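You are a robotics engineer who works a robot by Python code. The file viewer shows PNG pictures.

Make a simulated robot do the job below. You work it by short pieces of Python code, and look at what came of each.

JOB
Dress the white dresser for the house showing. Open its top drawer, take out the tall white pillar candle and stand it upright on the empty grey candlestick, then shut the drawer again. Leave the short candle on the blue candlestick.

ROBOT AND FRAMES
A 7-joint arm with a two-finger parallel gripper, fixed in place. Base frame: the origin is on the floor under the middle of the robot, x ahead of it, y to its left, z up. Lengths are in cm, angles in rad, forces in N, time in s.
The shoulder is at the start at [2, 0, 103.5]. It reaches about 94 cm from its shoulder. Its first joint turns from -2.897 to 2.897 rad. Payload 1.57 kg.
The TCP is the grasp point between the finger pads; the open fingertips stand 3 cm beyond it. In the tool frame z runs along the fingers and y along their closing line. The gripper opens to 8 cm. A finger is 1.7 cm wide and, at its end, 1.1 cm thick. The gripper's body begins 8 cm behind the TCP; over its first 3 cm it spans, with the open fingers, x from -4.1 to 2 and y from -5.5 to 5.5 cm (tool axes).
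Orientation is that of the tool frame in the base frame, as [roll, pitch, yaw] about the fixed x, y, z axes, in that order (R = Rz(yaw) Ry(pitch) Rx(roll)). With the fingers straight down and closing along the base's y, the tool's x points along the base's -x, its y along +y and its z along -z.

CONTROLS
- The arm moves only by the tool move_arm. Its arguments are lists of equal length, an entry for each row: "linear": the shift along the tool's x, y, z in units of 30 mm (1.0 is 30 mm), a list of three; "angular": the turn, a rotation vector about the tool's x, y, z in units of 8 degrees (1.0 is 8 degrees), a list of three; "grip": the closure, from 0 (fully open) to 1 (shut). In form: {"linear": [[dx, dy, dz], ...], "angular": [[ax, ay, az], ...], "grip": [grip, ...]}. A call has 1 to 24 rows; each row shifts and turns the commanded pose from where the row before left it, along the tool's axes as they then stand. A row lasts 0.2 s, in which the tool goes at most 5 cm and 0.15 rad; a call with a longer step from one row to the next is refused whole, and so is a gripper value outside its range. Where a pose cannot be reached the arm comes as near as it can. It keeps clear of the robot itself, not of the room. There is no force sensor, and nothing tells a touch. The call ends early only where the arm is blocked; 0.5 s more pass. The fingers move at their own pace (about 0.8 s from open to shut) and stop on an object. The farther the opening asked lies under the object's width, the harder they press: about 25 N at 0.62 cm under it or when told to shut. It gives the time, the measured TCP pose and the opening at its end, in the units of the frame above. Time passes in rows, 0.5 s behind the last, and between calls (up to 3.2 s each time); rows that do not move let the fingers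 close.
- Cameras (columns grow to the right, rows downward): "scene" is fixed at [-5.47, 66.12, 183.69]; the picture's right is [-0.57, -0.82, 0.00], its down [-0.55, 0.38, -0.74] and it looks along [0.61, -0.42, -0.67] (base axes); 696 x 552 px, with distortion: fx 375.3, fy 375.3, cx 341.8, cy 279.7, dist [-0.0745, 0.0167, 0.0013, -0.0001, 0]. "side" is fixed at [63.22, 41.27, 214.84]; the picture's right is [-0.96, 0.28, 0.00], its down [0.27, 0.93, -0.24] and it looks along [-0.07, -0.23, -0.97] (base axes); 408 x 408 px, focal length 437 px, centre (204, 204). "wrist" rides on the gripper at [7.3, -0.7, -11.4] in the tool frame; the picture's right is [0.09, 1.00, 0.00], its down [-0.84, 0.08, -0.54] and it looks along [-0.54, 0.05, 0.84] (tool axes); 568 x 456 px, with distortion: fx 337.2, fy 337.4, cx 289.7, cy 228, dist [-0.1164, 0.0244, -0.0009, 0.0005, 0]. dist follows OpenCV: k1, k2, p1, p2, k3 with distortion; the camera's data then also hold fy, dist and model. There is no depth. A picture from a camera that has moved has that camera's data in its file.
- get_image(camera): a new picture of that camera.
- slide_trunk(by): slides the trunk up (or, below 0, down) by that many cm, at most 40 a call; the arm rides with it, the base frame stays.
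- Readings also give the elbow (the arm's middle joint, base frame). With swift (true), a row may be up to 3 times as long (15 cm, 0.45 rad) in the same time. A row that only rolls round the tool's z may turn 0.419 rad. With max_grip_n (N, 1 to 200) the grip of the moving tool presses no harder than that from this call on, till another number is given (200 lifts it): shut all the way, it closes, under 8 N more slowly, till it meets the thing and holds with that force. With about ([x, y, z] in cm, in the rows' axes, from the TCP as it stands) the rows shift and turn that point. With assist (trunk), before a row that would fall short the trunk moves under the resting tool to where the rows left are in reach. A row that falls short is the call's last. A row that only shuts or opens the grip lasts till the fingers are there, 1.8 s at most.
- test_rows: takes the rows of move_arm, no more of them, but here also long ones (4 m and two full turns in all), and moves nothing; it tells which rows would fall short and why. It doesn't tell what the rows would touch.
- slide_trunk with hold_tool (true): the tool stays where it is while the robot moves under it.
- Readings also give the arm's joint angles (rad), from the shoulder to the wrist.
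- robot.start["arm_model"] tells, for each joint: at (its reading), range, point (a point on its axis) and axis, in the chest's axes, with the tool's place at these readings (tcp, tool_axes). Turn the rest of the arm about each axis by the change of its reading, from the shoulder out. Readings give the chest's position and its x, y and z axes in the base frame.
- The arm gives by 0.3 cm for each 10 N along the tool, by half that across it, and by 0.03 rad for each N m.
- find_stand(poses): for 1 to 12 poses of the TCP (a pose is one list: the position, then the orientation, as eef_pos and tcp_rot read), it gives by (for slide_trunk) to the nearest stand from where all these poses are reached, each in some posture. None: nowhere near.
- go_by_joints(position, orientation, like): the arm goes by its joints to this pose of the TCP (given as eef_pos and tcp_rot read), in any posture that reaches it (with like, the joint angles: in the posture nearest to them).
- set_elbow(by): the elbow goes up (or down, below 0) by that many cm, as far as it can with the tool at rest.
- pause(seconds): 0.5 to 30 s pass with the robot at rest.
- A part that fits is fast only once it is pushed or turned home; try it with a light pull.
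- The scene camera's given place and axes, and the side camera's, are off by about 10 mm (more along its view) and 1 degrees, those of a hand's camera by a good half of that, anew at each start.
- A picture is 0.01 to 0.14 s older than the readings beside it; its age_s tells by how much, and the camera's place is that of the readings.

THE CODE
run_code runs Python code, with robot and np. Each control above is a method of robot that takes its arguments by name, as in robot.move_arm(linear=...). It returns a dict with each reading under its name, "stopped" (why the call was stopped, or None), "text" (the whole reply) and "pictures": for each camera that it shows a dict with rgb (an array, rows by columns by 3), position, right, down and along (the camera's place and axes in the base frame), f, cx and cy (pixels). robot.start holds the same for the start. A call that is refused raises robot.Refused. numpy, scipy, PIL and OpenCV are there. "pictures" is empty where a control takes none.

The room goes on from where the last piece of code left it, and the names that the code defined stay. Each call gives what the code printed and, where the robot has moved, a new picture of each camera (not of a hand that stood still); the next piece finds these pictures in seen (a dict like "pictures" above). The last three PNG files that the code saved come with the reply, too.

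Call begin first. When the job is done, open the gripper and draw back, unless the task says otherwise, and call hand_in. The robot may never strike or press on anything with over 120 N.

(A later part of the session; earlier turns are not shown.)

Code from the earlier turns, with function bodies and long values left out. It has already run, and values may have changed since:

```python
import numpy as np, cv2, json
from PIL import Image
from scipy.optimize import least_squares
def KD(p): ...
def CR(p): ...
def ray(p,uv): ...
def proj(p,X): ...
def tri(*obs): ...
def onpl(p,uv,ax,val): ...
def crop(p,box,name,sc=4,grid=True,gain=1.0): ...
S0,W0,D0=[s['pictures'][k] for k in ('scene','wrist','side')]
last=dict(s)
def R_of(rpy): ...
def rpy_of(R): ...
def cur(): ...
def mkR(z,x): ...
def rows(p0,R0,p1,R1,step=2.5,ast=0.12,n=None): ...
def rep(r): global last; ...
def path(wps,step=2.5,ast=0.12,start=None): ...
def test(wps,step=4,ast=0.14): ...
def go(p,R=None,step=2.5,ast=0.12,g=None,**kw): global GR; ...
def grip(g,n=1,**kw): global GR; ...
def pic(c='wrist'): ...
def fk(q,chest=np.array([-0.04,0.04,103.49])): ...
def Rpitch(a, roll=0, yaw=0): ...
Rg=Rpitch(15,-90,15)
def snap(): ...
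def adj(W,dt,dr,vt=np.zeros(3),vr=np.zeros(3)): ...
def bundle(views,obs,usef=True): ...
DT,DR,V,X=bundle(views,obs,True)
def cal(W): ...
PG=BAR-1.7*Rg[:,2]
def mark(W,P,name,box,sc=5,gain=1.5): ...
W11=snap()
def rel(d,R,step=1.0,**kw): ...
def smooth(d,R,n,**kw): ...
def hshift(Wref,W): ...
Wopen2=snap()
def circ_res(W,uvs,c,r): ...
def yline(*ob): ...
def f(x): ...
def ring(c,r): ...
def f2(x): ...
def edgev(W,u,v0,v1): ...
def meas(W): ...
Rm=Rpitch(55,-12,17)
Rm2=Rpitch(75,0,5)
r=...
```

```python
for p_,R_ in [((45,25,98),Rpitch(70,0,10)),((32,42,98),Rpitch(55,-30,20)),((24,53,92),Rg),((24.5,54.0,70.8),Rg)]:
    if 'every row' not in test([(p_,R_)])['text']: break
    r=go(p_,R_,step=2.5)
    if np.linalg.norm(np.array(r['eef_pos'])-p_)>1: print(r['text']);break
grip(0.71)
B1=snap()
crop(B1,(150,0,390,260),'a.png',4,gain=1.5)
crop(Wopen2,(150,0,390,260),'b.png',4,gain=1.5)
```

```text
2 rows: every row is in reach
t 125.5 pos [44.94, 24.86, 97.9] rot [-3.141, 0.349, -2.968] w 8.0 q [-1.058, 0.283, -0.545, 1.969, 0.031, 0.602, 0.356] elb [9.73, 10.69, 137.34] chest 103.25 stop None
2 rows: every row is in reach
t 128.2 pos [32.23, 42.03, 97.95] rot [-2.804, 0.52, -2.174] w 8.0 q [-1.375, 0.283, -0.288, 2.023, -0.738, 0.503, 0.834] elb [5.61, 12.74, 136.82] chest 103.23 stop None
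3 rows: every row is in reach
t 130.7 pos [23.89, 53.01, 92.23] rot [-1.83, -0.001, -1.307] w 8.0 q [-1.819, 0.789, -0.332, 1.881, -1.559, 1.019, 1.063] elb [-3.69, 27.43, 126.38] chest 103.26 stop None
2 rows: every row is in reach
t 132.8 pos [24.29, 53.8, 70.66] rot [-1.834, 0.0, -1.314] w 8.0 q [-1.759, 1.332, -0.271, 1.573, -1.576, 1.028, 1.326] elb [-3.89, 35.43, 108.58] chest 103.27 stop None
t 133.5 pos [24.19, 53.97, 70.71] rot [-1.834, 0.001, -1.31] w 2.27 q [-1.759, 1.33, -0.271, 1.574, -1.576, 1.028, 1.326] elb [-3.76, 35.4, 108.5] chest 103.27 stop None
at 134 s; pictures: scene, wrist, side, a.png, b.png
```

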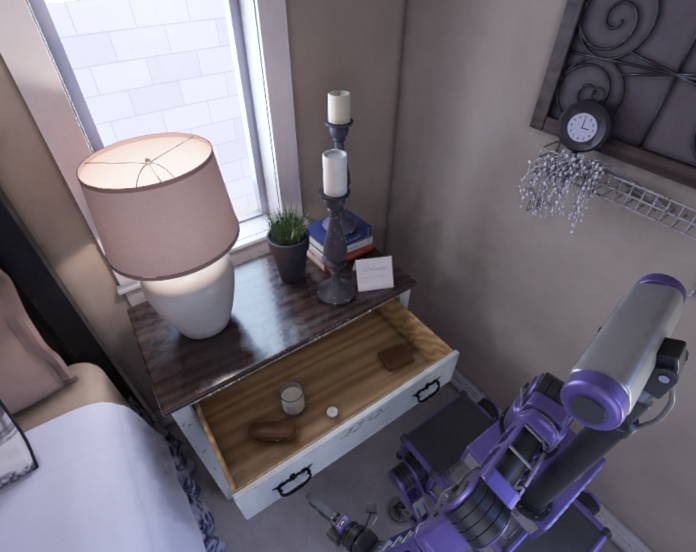

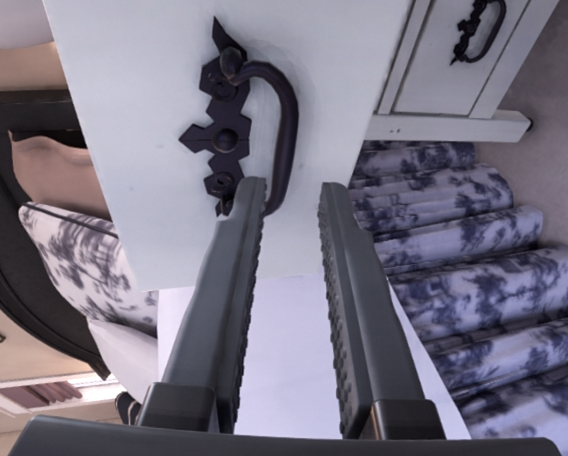

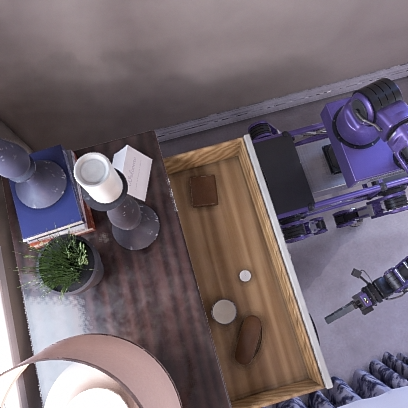

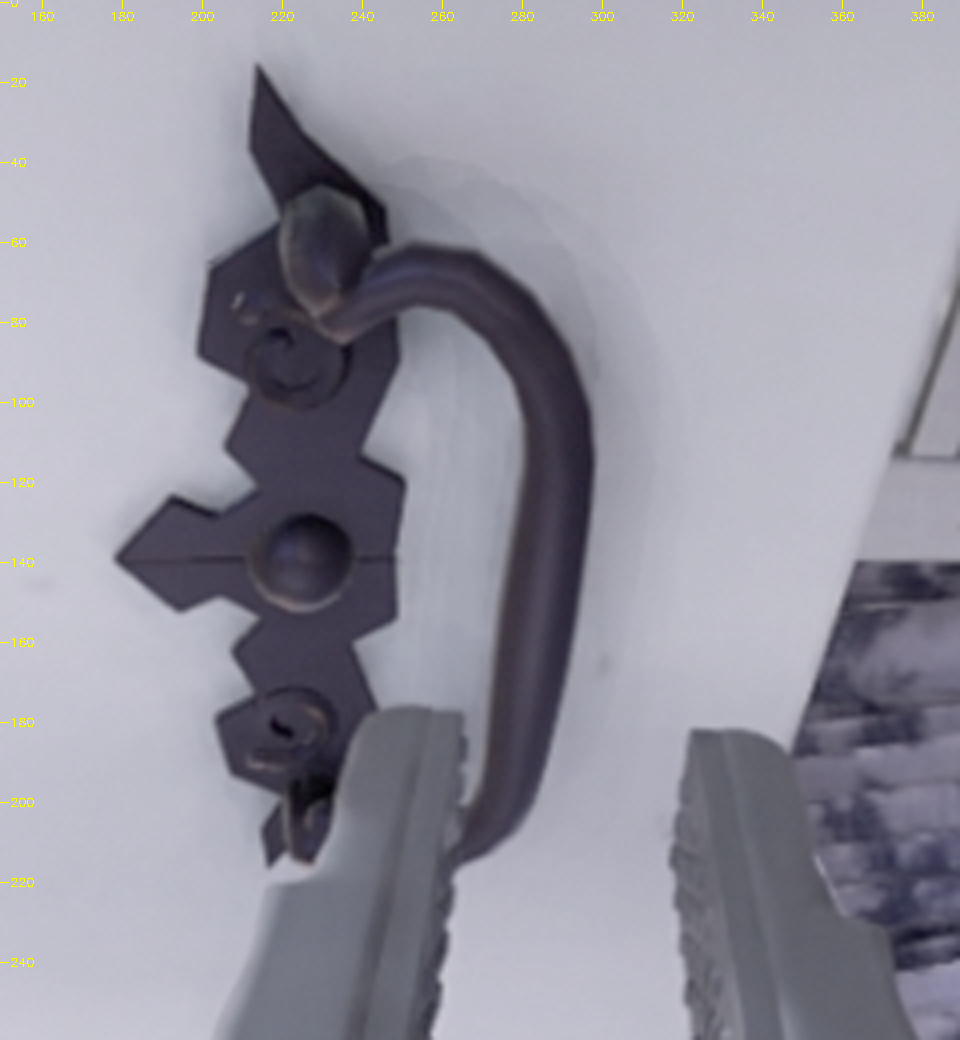

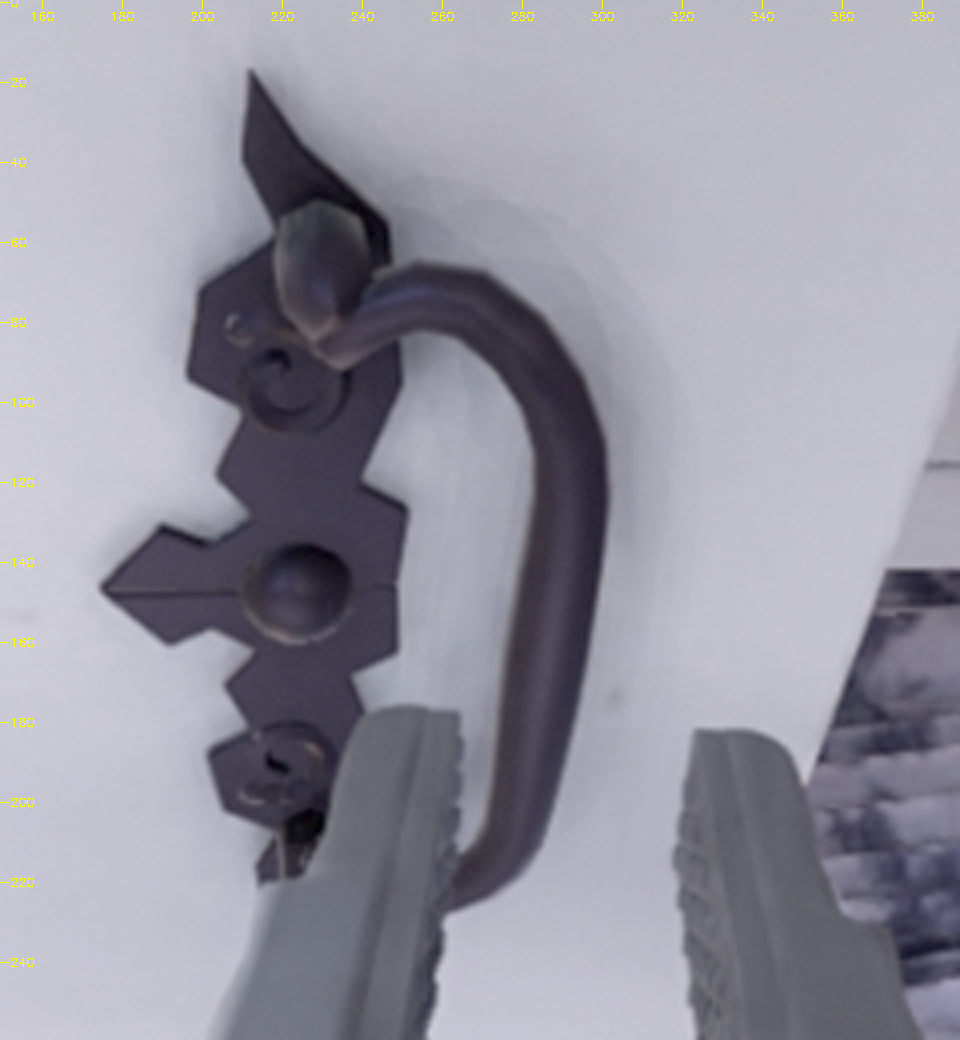

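```python
def hoff(W,d):
    c=cal(W)
    o=least_squares(lambda x:np.concatenate([proj(c,X[k]+x)-uv for k,uv in d.items()]),[-32,0,0]);print(o.x,np.round(o.fun,1));return o.x
off=hoff(B1,{'LtipR':(213.8,15),'LtipTop':(177.5,139),'LtipL':(216.5,216),'Lspot3':(300.5,165.5),'Lspot1':(160,145.5)})
PG2=PG+off+[0,0,0.12];print(PG2)
go(PG2-2.5*Rg[:,2],Rg,step=1)
go(PG2-0.1*Rg[:,2],Rg,step=0.7)
B2=snap()
crop(B2,(150,50,390,300),'a.png',4,gain=1.5)
```

```text
[-31.9    0.04   0.03] [ 0.1  0.2  0.5 -0.3 -0.   0.3  0.  -0.  -0.6 -0.2]
[29.96 55.51 69.59]
t 134.8 pos [27.82, 54.96, 70.33] rot [-1.834, 0.0, -1.311] w 2.27 q [-1.703, 1.36, -0.298, 1.515, -1.609, 0.986, 1.307] elb [-1.42, 35.7, 107.59] chest 103.27 stop None
t 135.8 pos [29.75, 55.35, 69.57] rot [-1.834, 0.0, -1.311] w 2.27 q [-1.67, 1.391, -0.311, 1.47, -1.628, 0.963, 1.304] elb [-0.68, 35.89, 106.33] chest 103.27 stop None
at 136 s; pictures: scene, wrist, side, a.png
```

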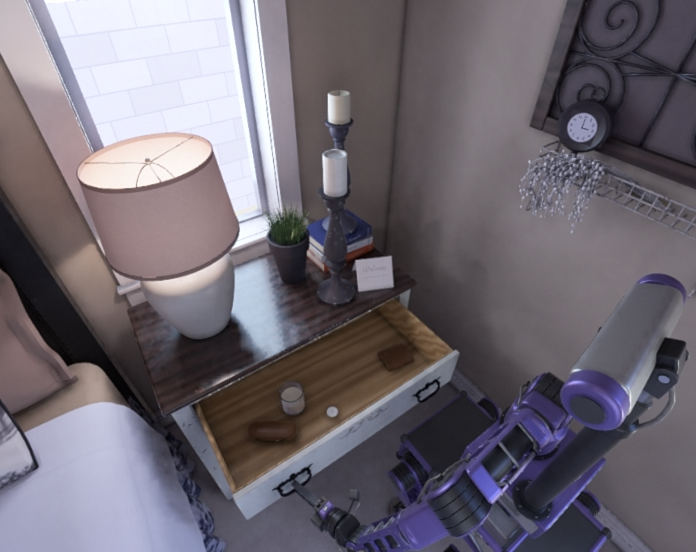

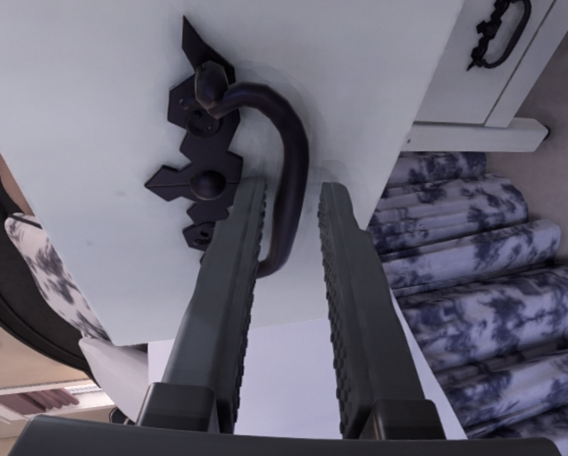

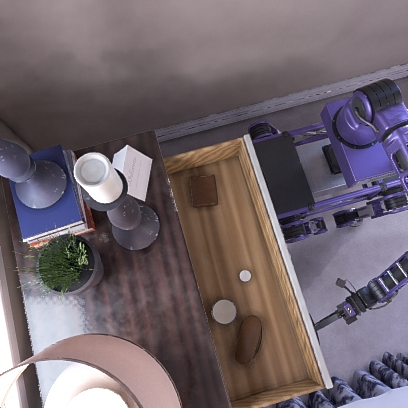

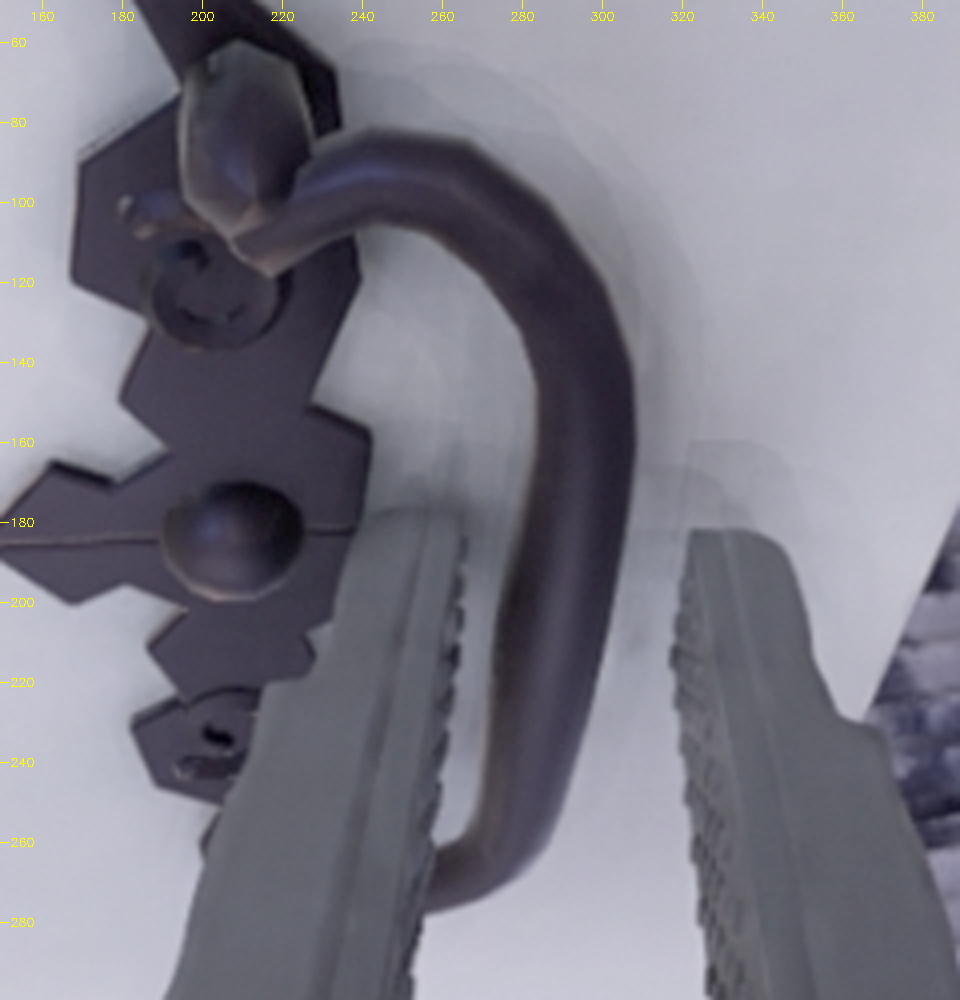

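```python
smooth((0.05,0,0.2),Rg,1)
grip(1.0)
Wref=snap()
if 'every row' in test([(cur()[0]+[32.3,0,0],None)])['text']:
    smooth((15,0,0),Rg,22);print(hshift(Wref,snap()))
    smooth((15,0,0),Rg,22);print(hshift(Wref,snap()))
```

```text
t 136.3 pos [29.89, 55.44, 69.72] rot [-1.834, 0.0, -1.311] w 2.27 q [-1.669, 1.388, -0.312, 1.471, -1.628, 0.962, 1.3] elb [-0.35, 36.23, 106.37] chest 103.27 stop None
t 136.9 pos [29.88, 55.45, 69.72] rot [-1.831, 0.005, -1.314] w 1.19 q [-1.67, 1.388, -0.312, 1.47, -1.628, 0.963, 1.307] elb [-0.38, 36.1, 106.44] chest 103.27 stop None
3 rows: every row is in reach
t 141.6 pos [44.78, 55.41, 69.74] rot [-1.833, 0.015, -1.315] w 1.17 q [-1.44, 1.468, -0.426, 1.292, -1.785, 0.785, 1.319] elb [7.99, 35.46, 103.92] chest 103.27 stop None
(array([0, 1]), 1.0)
t 146.4 pos [59.69, 55.36, 69.71] rot [-1.832, 0.014, -1.315] w 1.17 q [-1.131, 1.632, -0.463, 0.826, -1.761, 0.613, 1.08] elb [18.58, 31.8, 97.92] chest 103.27 stop None
(array([0, 1]), 1.0)
at 146 s; pictures: scene, wrist, side
```

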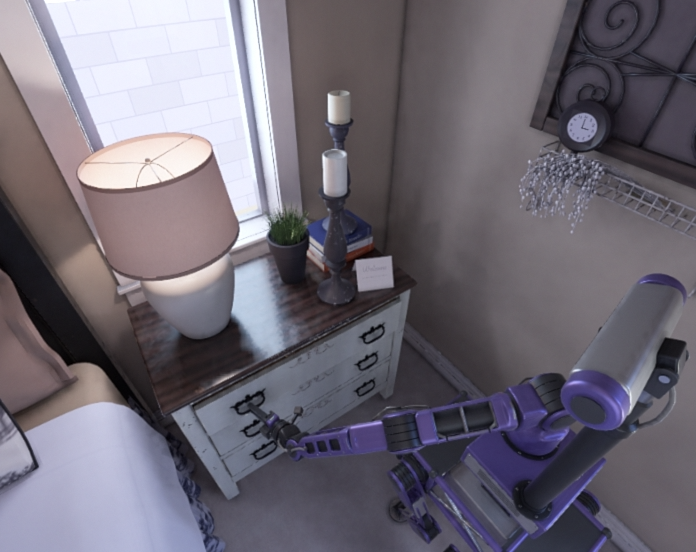

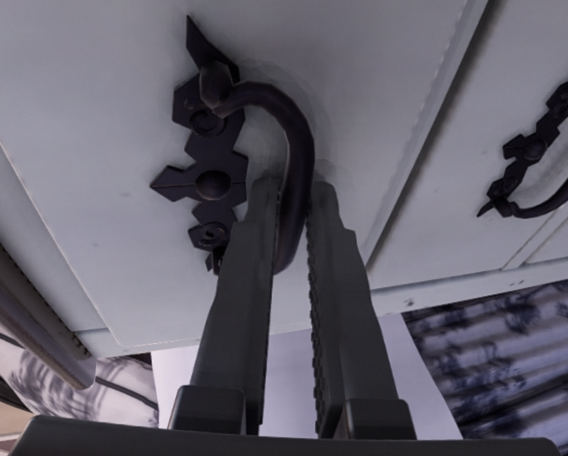

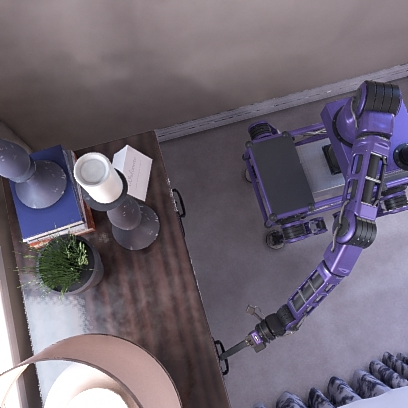

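```python
def lshift(Wa,W):
    a=cv2.cvtColor(Wa['rgb'],cv2.COLOR_RGB2GRAY)[195:255,488:540];b=cv2.cvtColor(W['rgb'],cv2.COLOR_RGB2GRAY)[160:285,455:568]
    m=cv2.matchTemplate(b,a,cv2.TM_CCOEFF_NORMED);_,mv,_,l=cv2.minMaxLoc(m);return np.array(l)-[33,35],round(mv,2)
smooth((1.7,0,0),Rg,7);W=snap();print('   ',lshift(W11,W),hshift(Wref,W))
prev=None
for i in range(4):
    smooth((0.25,0,0),Rg,2);W=snap();l=lshift(W11,W);print('   ',l,hshift(Wref,W))
    if prev is not None and np.abs(l[0]-prev).sum()<=1: break
    prev=l[0]
Image.fromarray(np.hstack([W11['rgb'],W['rgb']])).save('a.png')
```

```text
t 148.0 pos [61.31, 55.59, 69.71] rot [-1.831, 0.014, -1.315] w 1.17 q [-1.084, 1.665, -0.452, 0.731, -1.731, 0.595, 1.009] elb [19.94, 30.63, 96.93] chest 103.27 stop None
    (array([-5, -9]), 0.99) (array([0, 1]), 1.0)
t 148.7 pos [61.65, 55.5, 69.61] rot [-1.831, 0.014, -1.315] w 1.17 q [-1.077, 1.67, -0.45, 0.716, -1.726, 0.593, 0.997] elb [20.36, 30.33, 96.9] chest 103.27 stop None
    (array([-2, -7]), 0.99) (array([0, 1]), 0.99)
t 149.3 pos [61.87, 55.43, 69.65] rot [-1.831, 0.014, -1.317] w 1.17 q [-1.072, 1.676, -0.447, 0.703, -1.721, 0.593, 0.986] elb [20.39, 30.3, 96.42] chest 103.27 stop None
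    (array([-1, -5]), 0.99) (array([0, 1]), 1.0)
t 149.8 pos [61.87, 55.43, 69.65] rot [-1.831, 0.014, -1.317] w 1.17 q [-1.07, 1.677, -0.447, 0.702, -1.721, 0.592, 0.984] elb [20.34, 30.42, 96.26] chest 103.23 stop None
    (array([-1, -5]), 0.99) (array([0, 1]), 1.0)
at 150 s; pictures: scene, wrist, side, a.png
```

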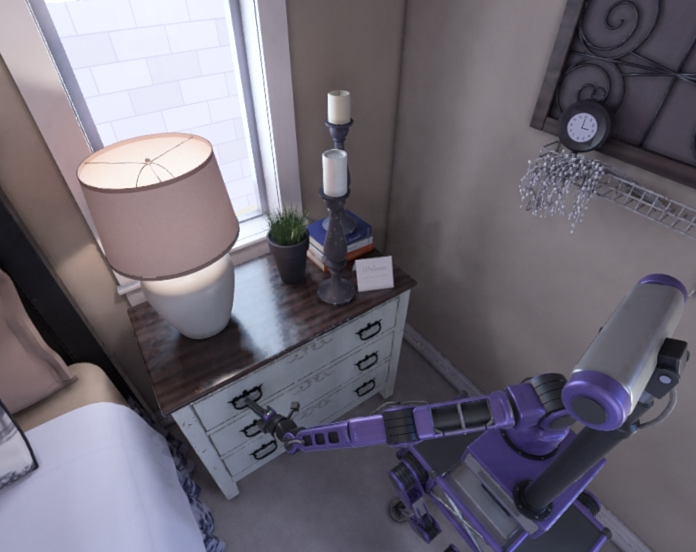

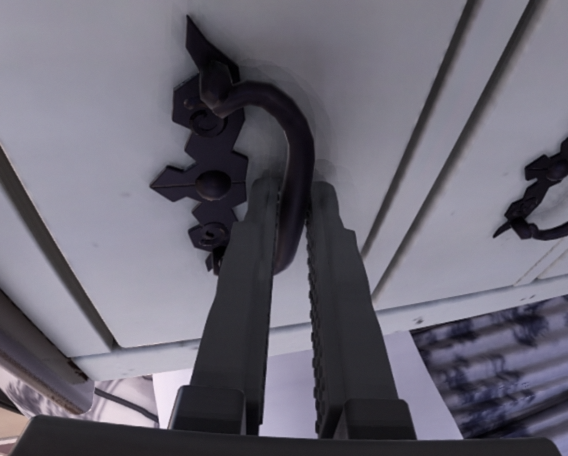

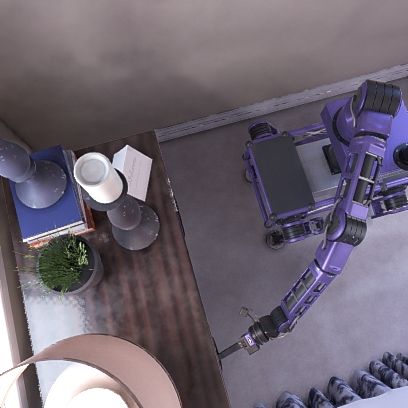

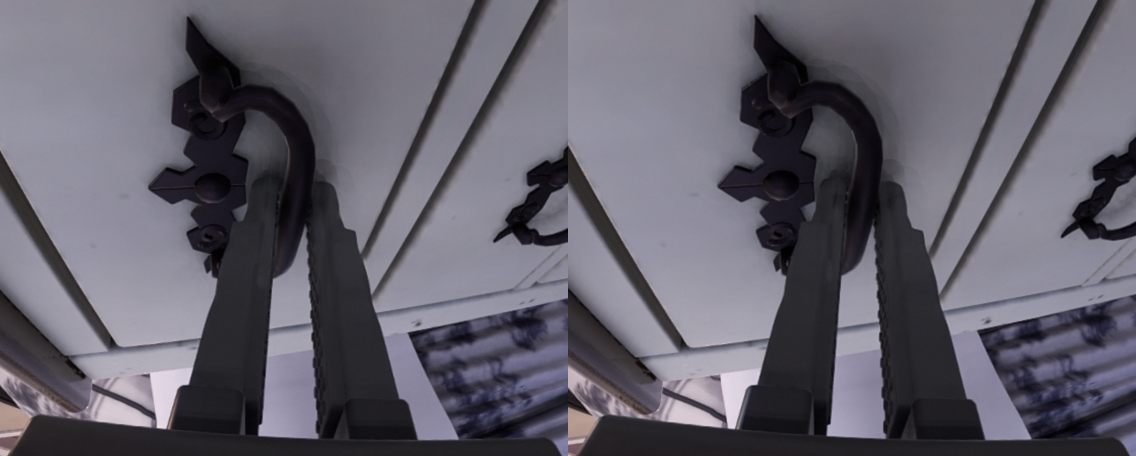

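```python
smooth((-0.1,0,0),Rg,1)
grip(0.71)
smooth(-5*Rg[:,2],Rg,7)
F1=snap()
if 'every row' in test([((44,48,80),Rg),((42,40,98),Rpitch(50,-30,15))])['text']:
    go((44,48,80),Rg,step=2.5,g=0.0)
    F2=snap()
    go((42,40,98),Rpitch(50,-30,15),step=2.5)
crop(F1,(150,0,390,260),'a.png',4,gain=1.5)
Image.fromarray(F2['rgb']).save('b.png')
```

```text
t 150.1 pos [61.87, 55.43, 69.65] rot [-1.831, 0.014, -1.317] w 1.17 q [-1.07, 1.677, -0.447, 0.702, -1.721, 0.592, 0.984] elb [20.25, 30.62, 96.39] chest 103.23 stop None
t 150.7 pos [62.02, 55.59, 69.52] rot [-1.827, 0.007, -1.309] w 2.34 q [-1.066, 1.682, -0.45, 0.689, -1.726, 0.588, 0.979] elb [20.29, 29.93, 95.87] chest 103.23 stop None
t 152.6 pos [57.69, 54.25, 70.79] rot [-1.834, 0.001, -1.308] w 2.37 q [-1.21, 1.548, -0.503, 1.03, -1.854, 0.616, 1.234] elb [16.28, 33.44, 100.77] chest 103.37 stop None
5 rows: every row is in reach
t 154.6 pos [43.9, 47.91, 80.2] rot [-1.833, 0.001, -1.307] w 8.01 q [-1.546, 1.152, -0.541, 1.785, -2.04, 0.756, 1.58] elb [4.94, 34.05, 114.95] chest 103.33 stop None
t 157.0 pos [42.08, 40.32, 98.13] rot [-2.741, 0.587, -2.232] w 8.01 q [-1.15, 0.372, -0.239, 1.923, -0.883, 0.442, 0.901] elb [9.63, 14.67, 135.36] chest 103.23 stop None
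at 157 s; pictures: scene, wrist, side, a.png, b.png
```

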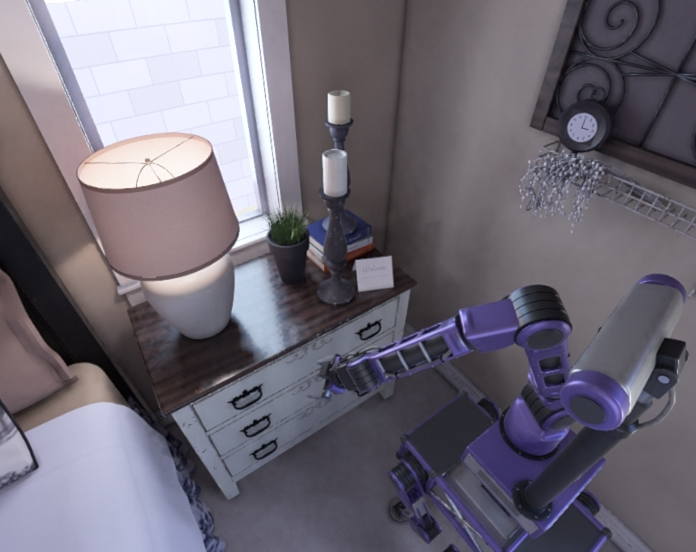

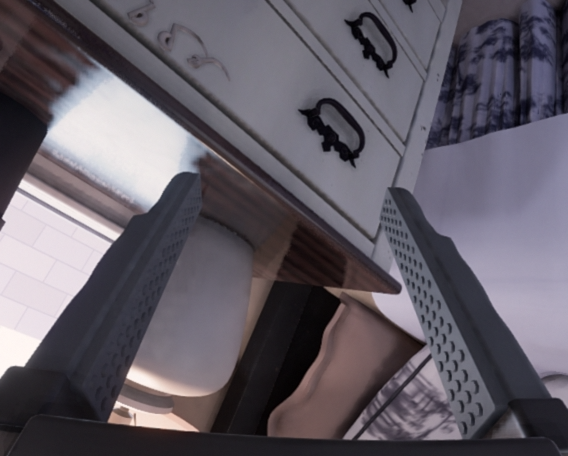

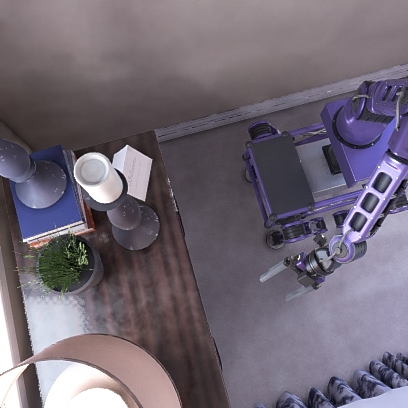

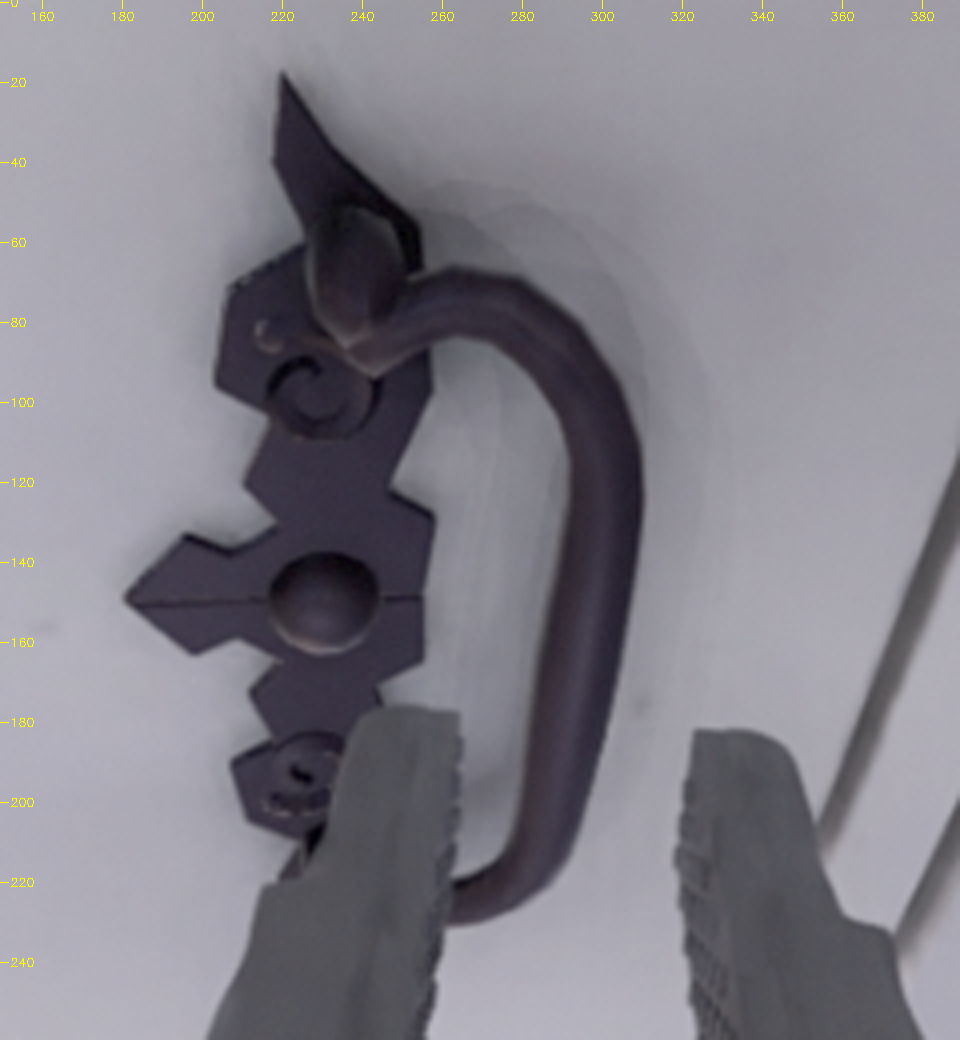

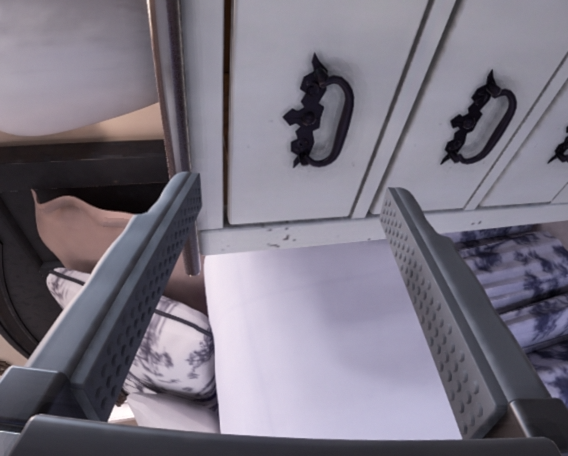

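```python
hoff(F1,{'LtipR':(220,17),'LtipTop':(180,149),'Lspot3':(310,175.5),'Lspot1':(160,156.5)})
if 'every row' in test([((44,20,106),Rpitch(75,0,5)),((42,5,122),Rpitch(70,0,0))])['text']:
    go((44,20,106),Rpitch(75,0,5),step=3)
    go((42,5,122),Rpitch(70,0,0),step=3)
rep(robot.pause(seconds=3))
SF=pic('scene');DF=pic('side')
a=np.hstack([S0['rgb'][70:510,60:430],SF['rgb'][70:510,60:430]])
Image.fromarray(cv2.resize(a,None,fx=2,fy=2,interpolation=cv2.INTER_CUBIC)).save('a.png')
d=np.abs(cv2.GaussianBlur(S0['rgb'].astype(float),(0,0),1)-cv2.GaussianBlur(SF['rgb'].astype(float),(0,0),1)).max(2)
Image.fromarray(np.clip(d*4,0,255).astype(np.uint8)).save('b.png')
```

```text
[-7196093.98 -4404544.62   538464.58] [ -2.5 107.5  37.5 -24.5 -92.5 -51.   57.5 -32. ]
4 rows: every row is in reach
t 158.9 pos [43.86, 19.99, 105.83] rot [3.138, 0.265, -3.061] w 8.01 q [-0.679, 0.112, -0.199, 1.885, -0.099, 0.904, 0.452] elb [8.55, 4.04, 138.67] chest 103.23 stop None
t 163.2 pos [42.31, 4.87, 121.8] rot [3.141, 0.348, -3.134] w 8.01 q [1.564, 0.435, 2.142, 1.726, -0.555, 1.367, 0.593] elb [4.92, -13.06, 136.66] chest 103.21 stop None
t 166.2 pos [42.32, 4.92, 121.76] rot [-3.14, 0.346, -3.134] w 8.01 q [1.564, 0.431, 2.14, 1.726, -0.555, 1.365, 0.593] elb [4.92, -13.06, 136.66] chest 103.21 stop None
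at 166 s; pictures: scene, wrist, side, a.png, b.png
```

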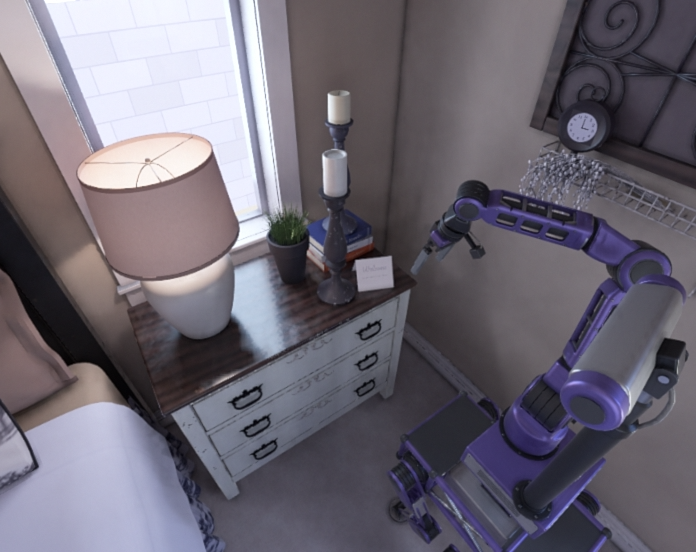

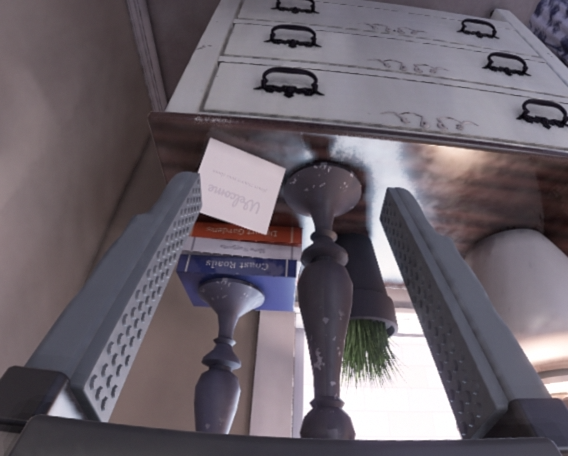

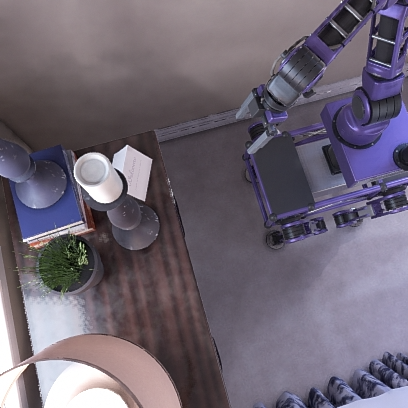

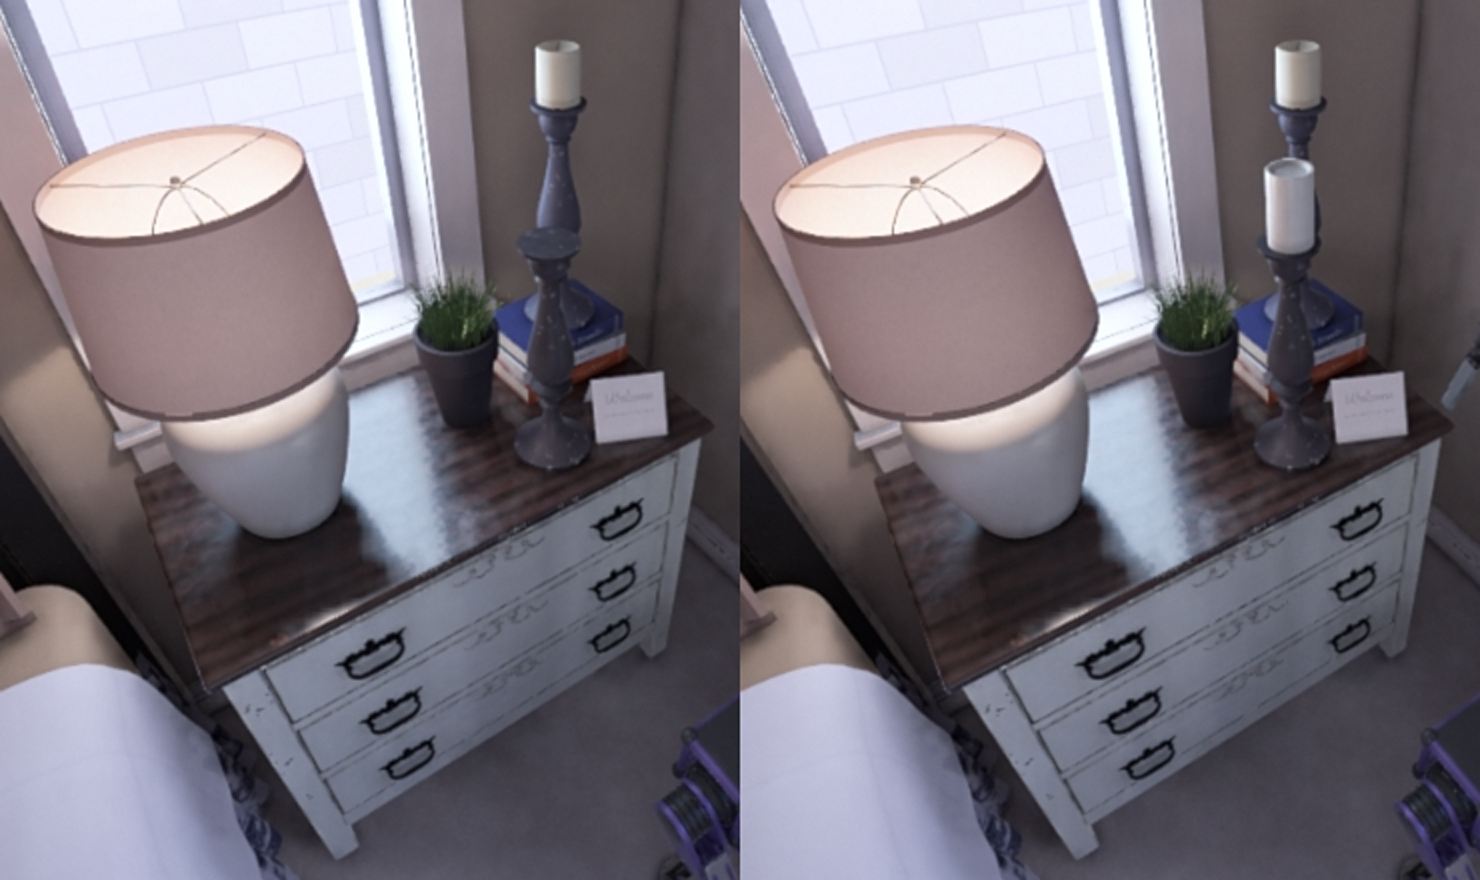

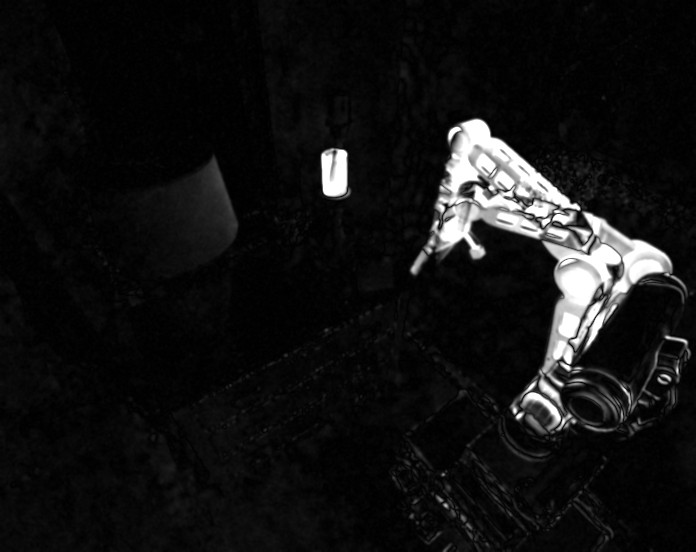

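```python
c=cal(F1);d={'LtipR':(220,17),'LtipTop':(180,149),'Lspot3':(310,175.5),'Lspot1':(160,156.5)}
o=least_squares(lambda x:np.concatenate([proj(c,X[k]+x)-uv for k,uv in d.items()]),[0,0,0.]);print('drawer offset from start',o.x,np.round(o.fun,1))
```

```text
drawer offset from start [-0.03 -0.04 -0.04] [ 0.1 -0.2  0.1  0.2 -0.3  0.5  0.1 -0.5]
at 166 s; pictures: none, as the robot has not moved
```

Request:
hand_in()

```text
Handed in.
```

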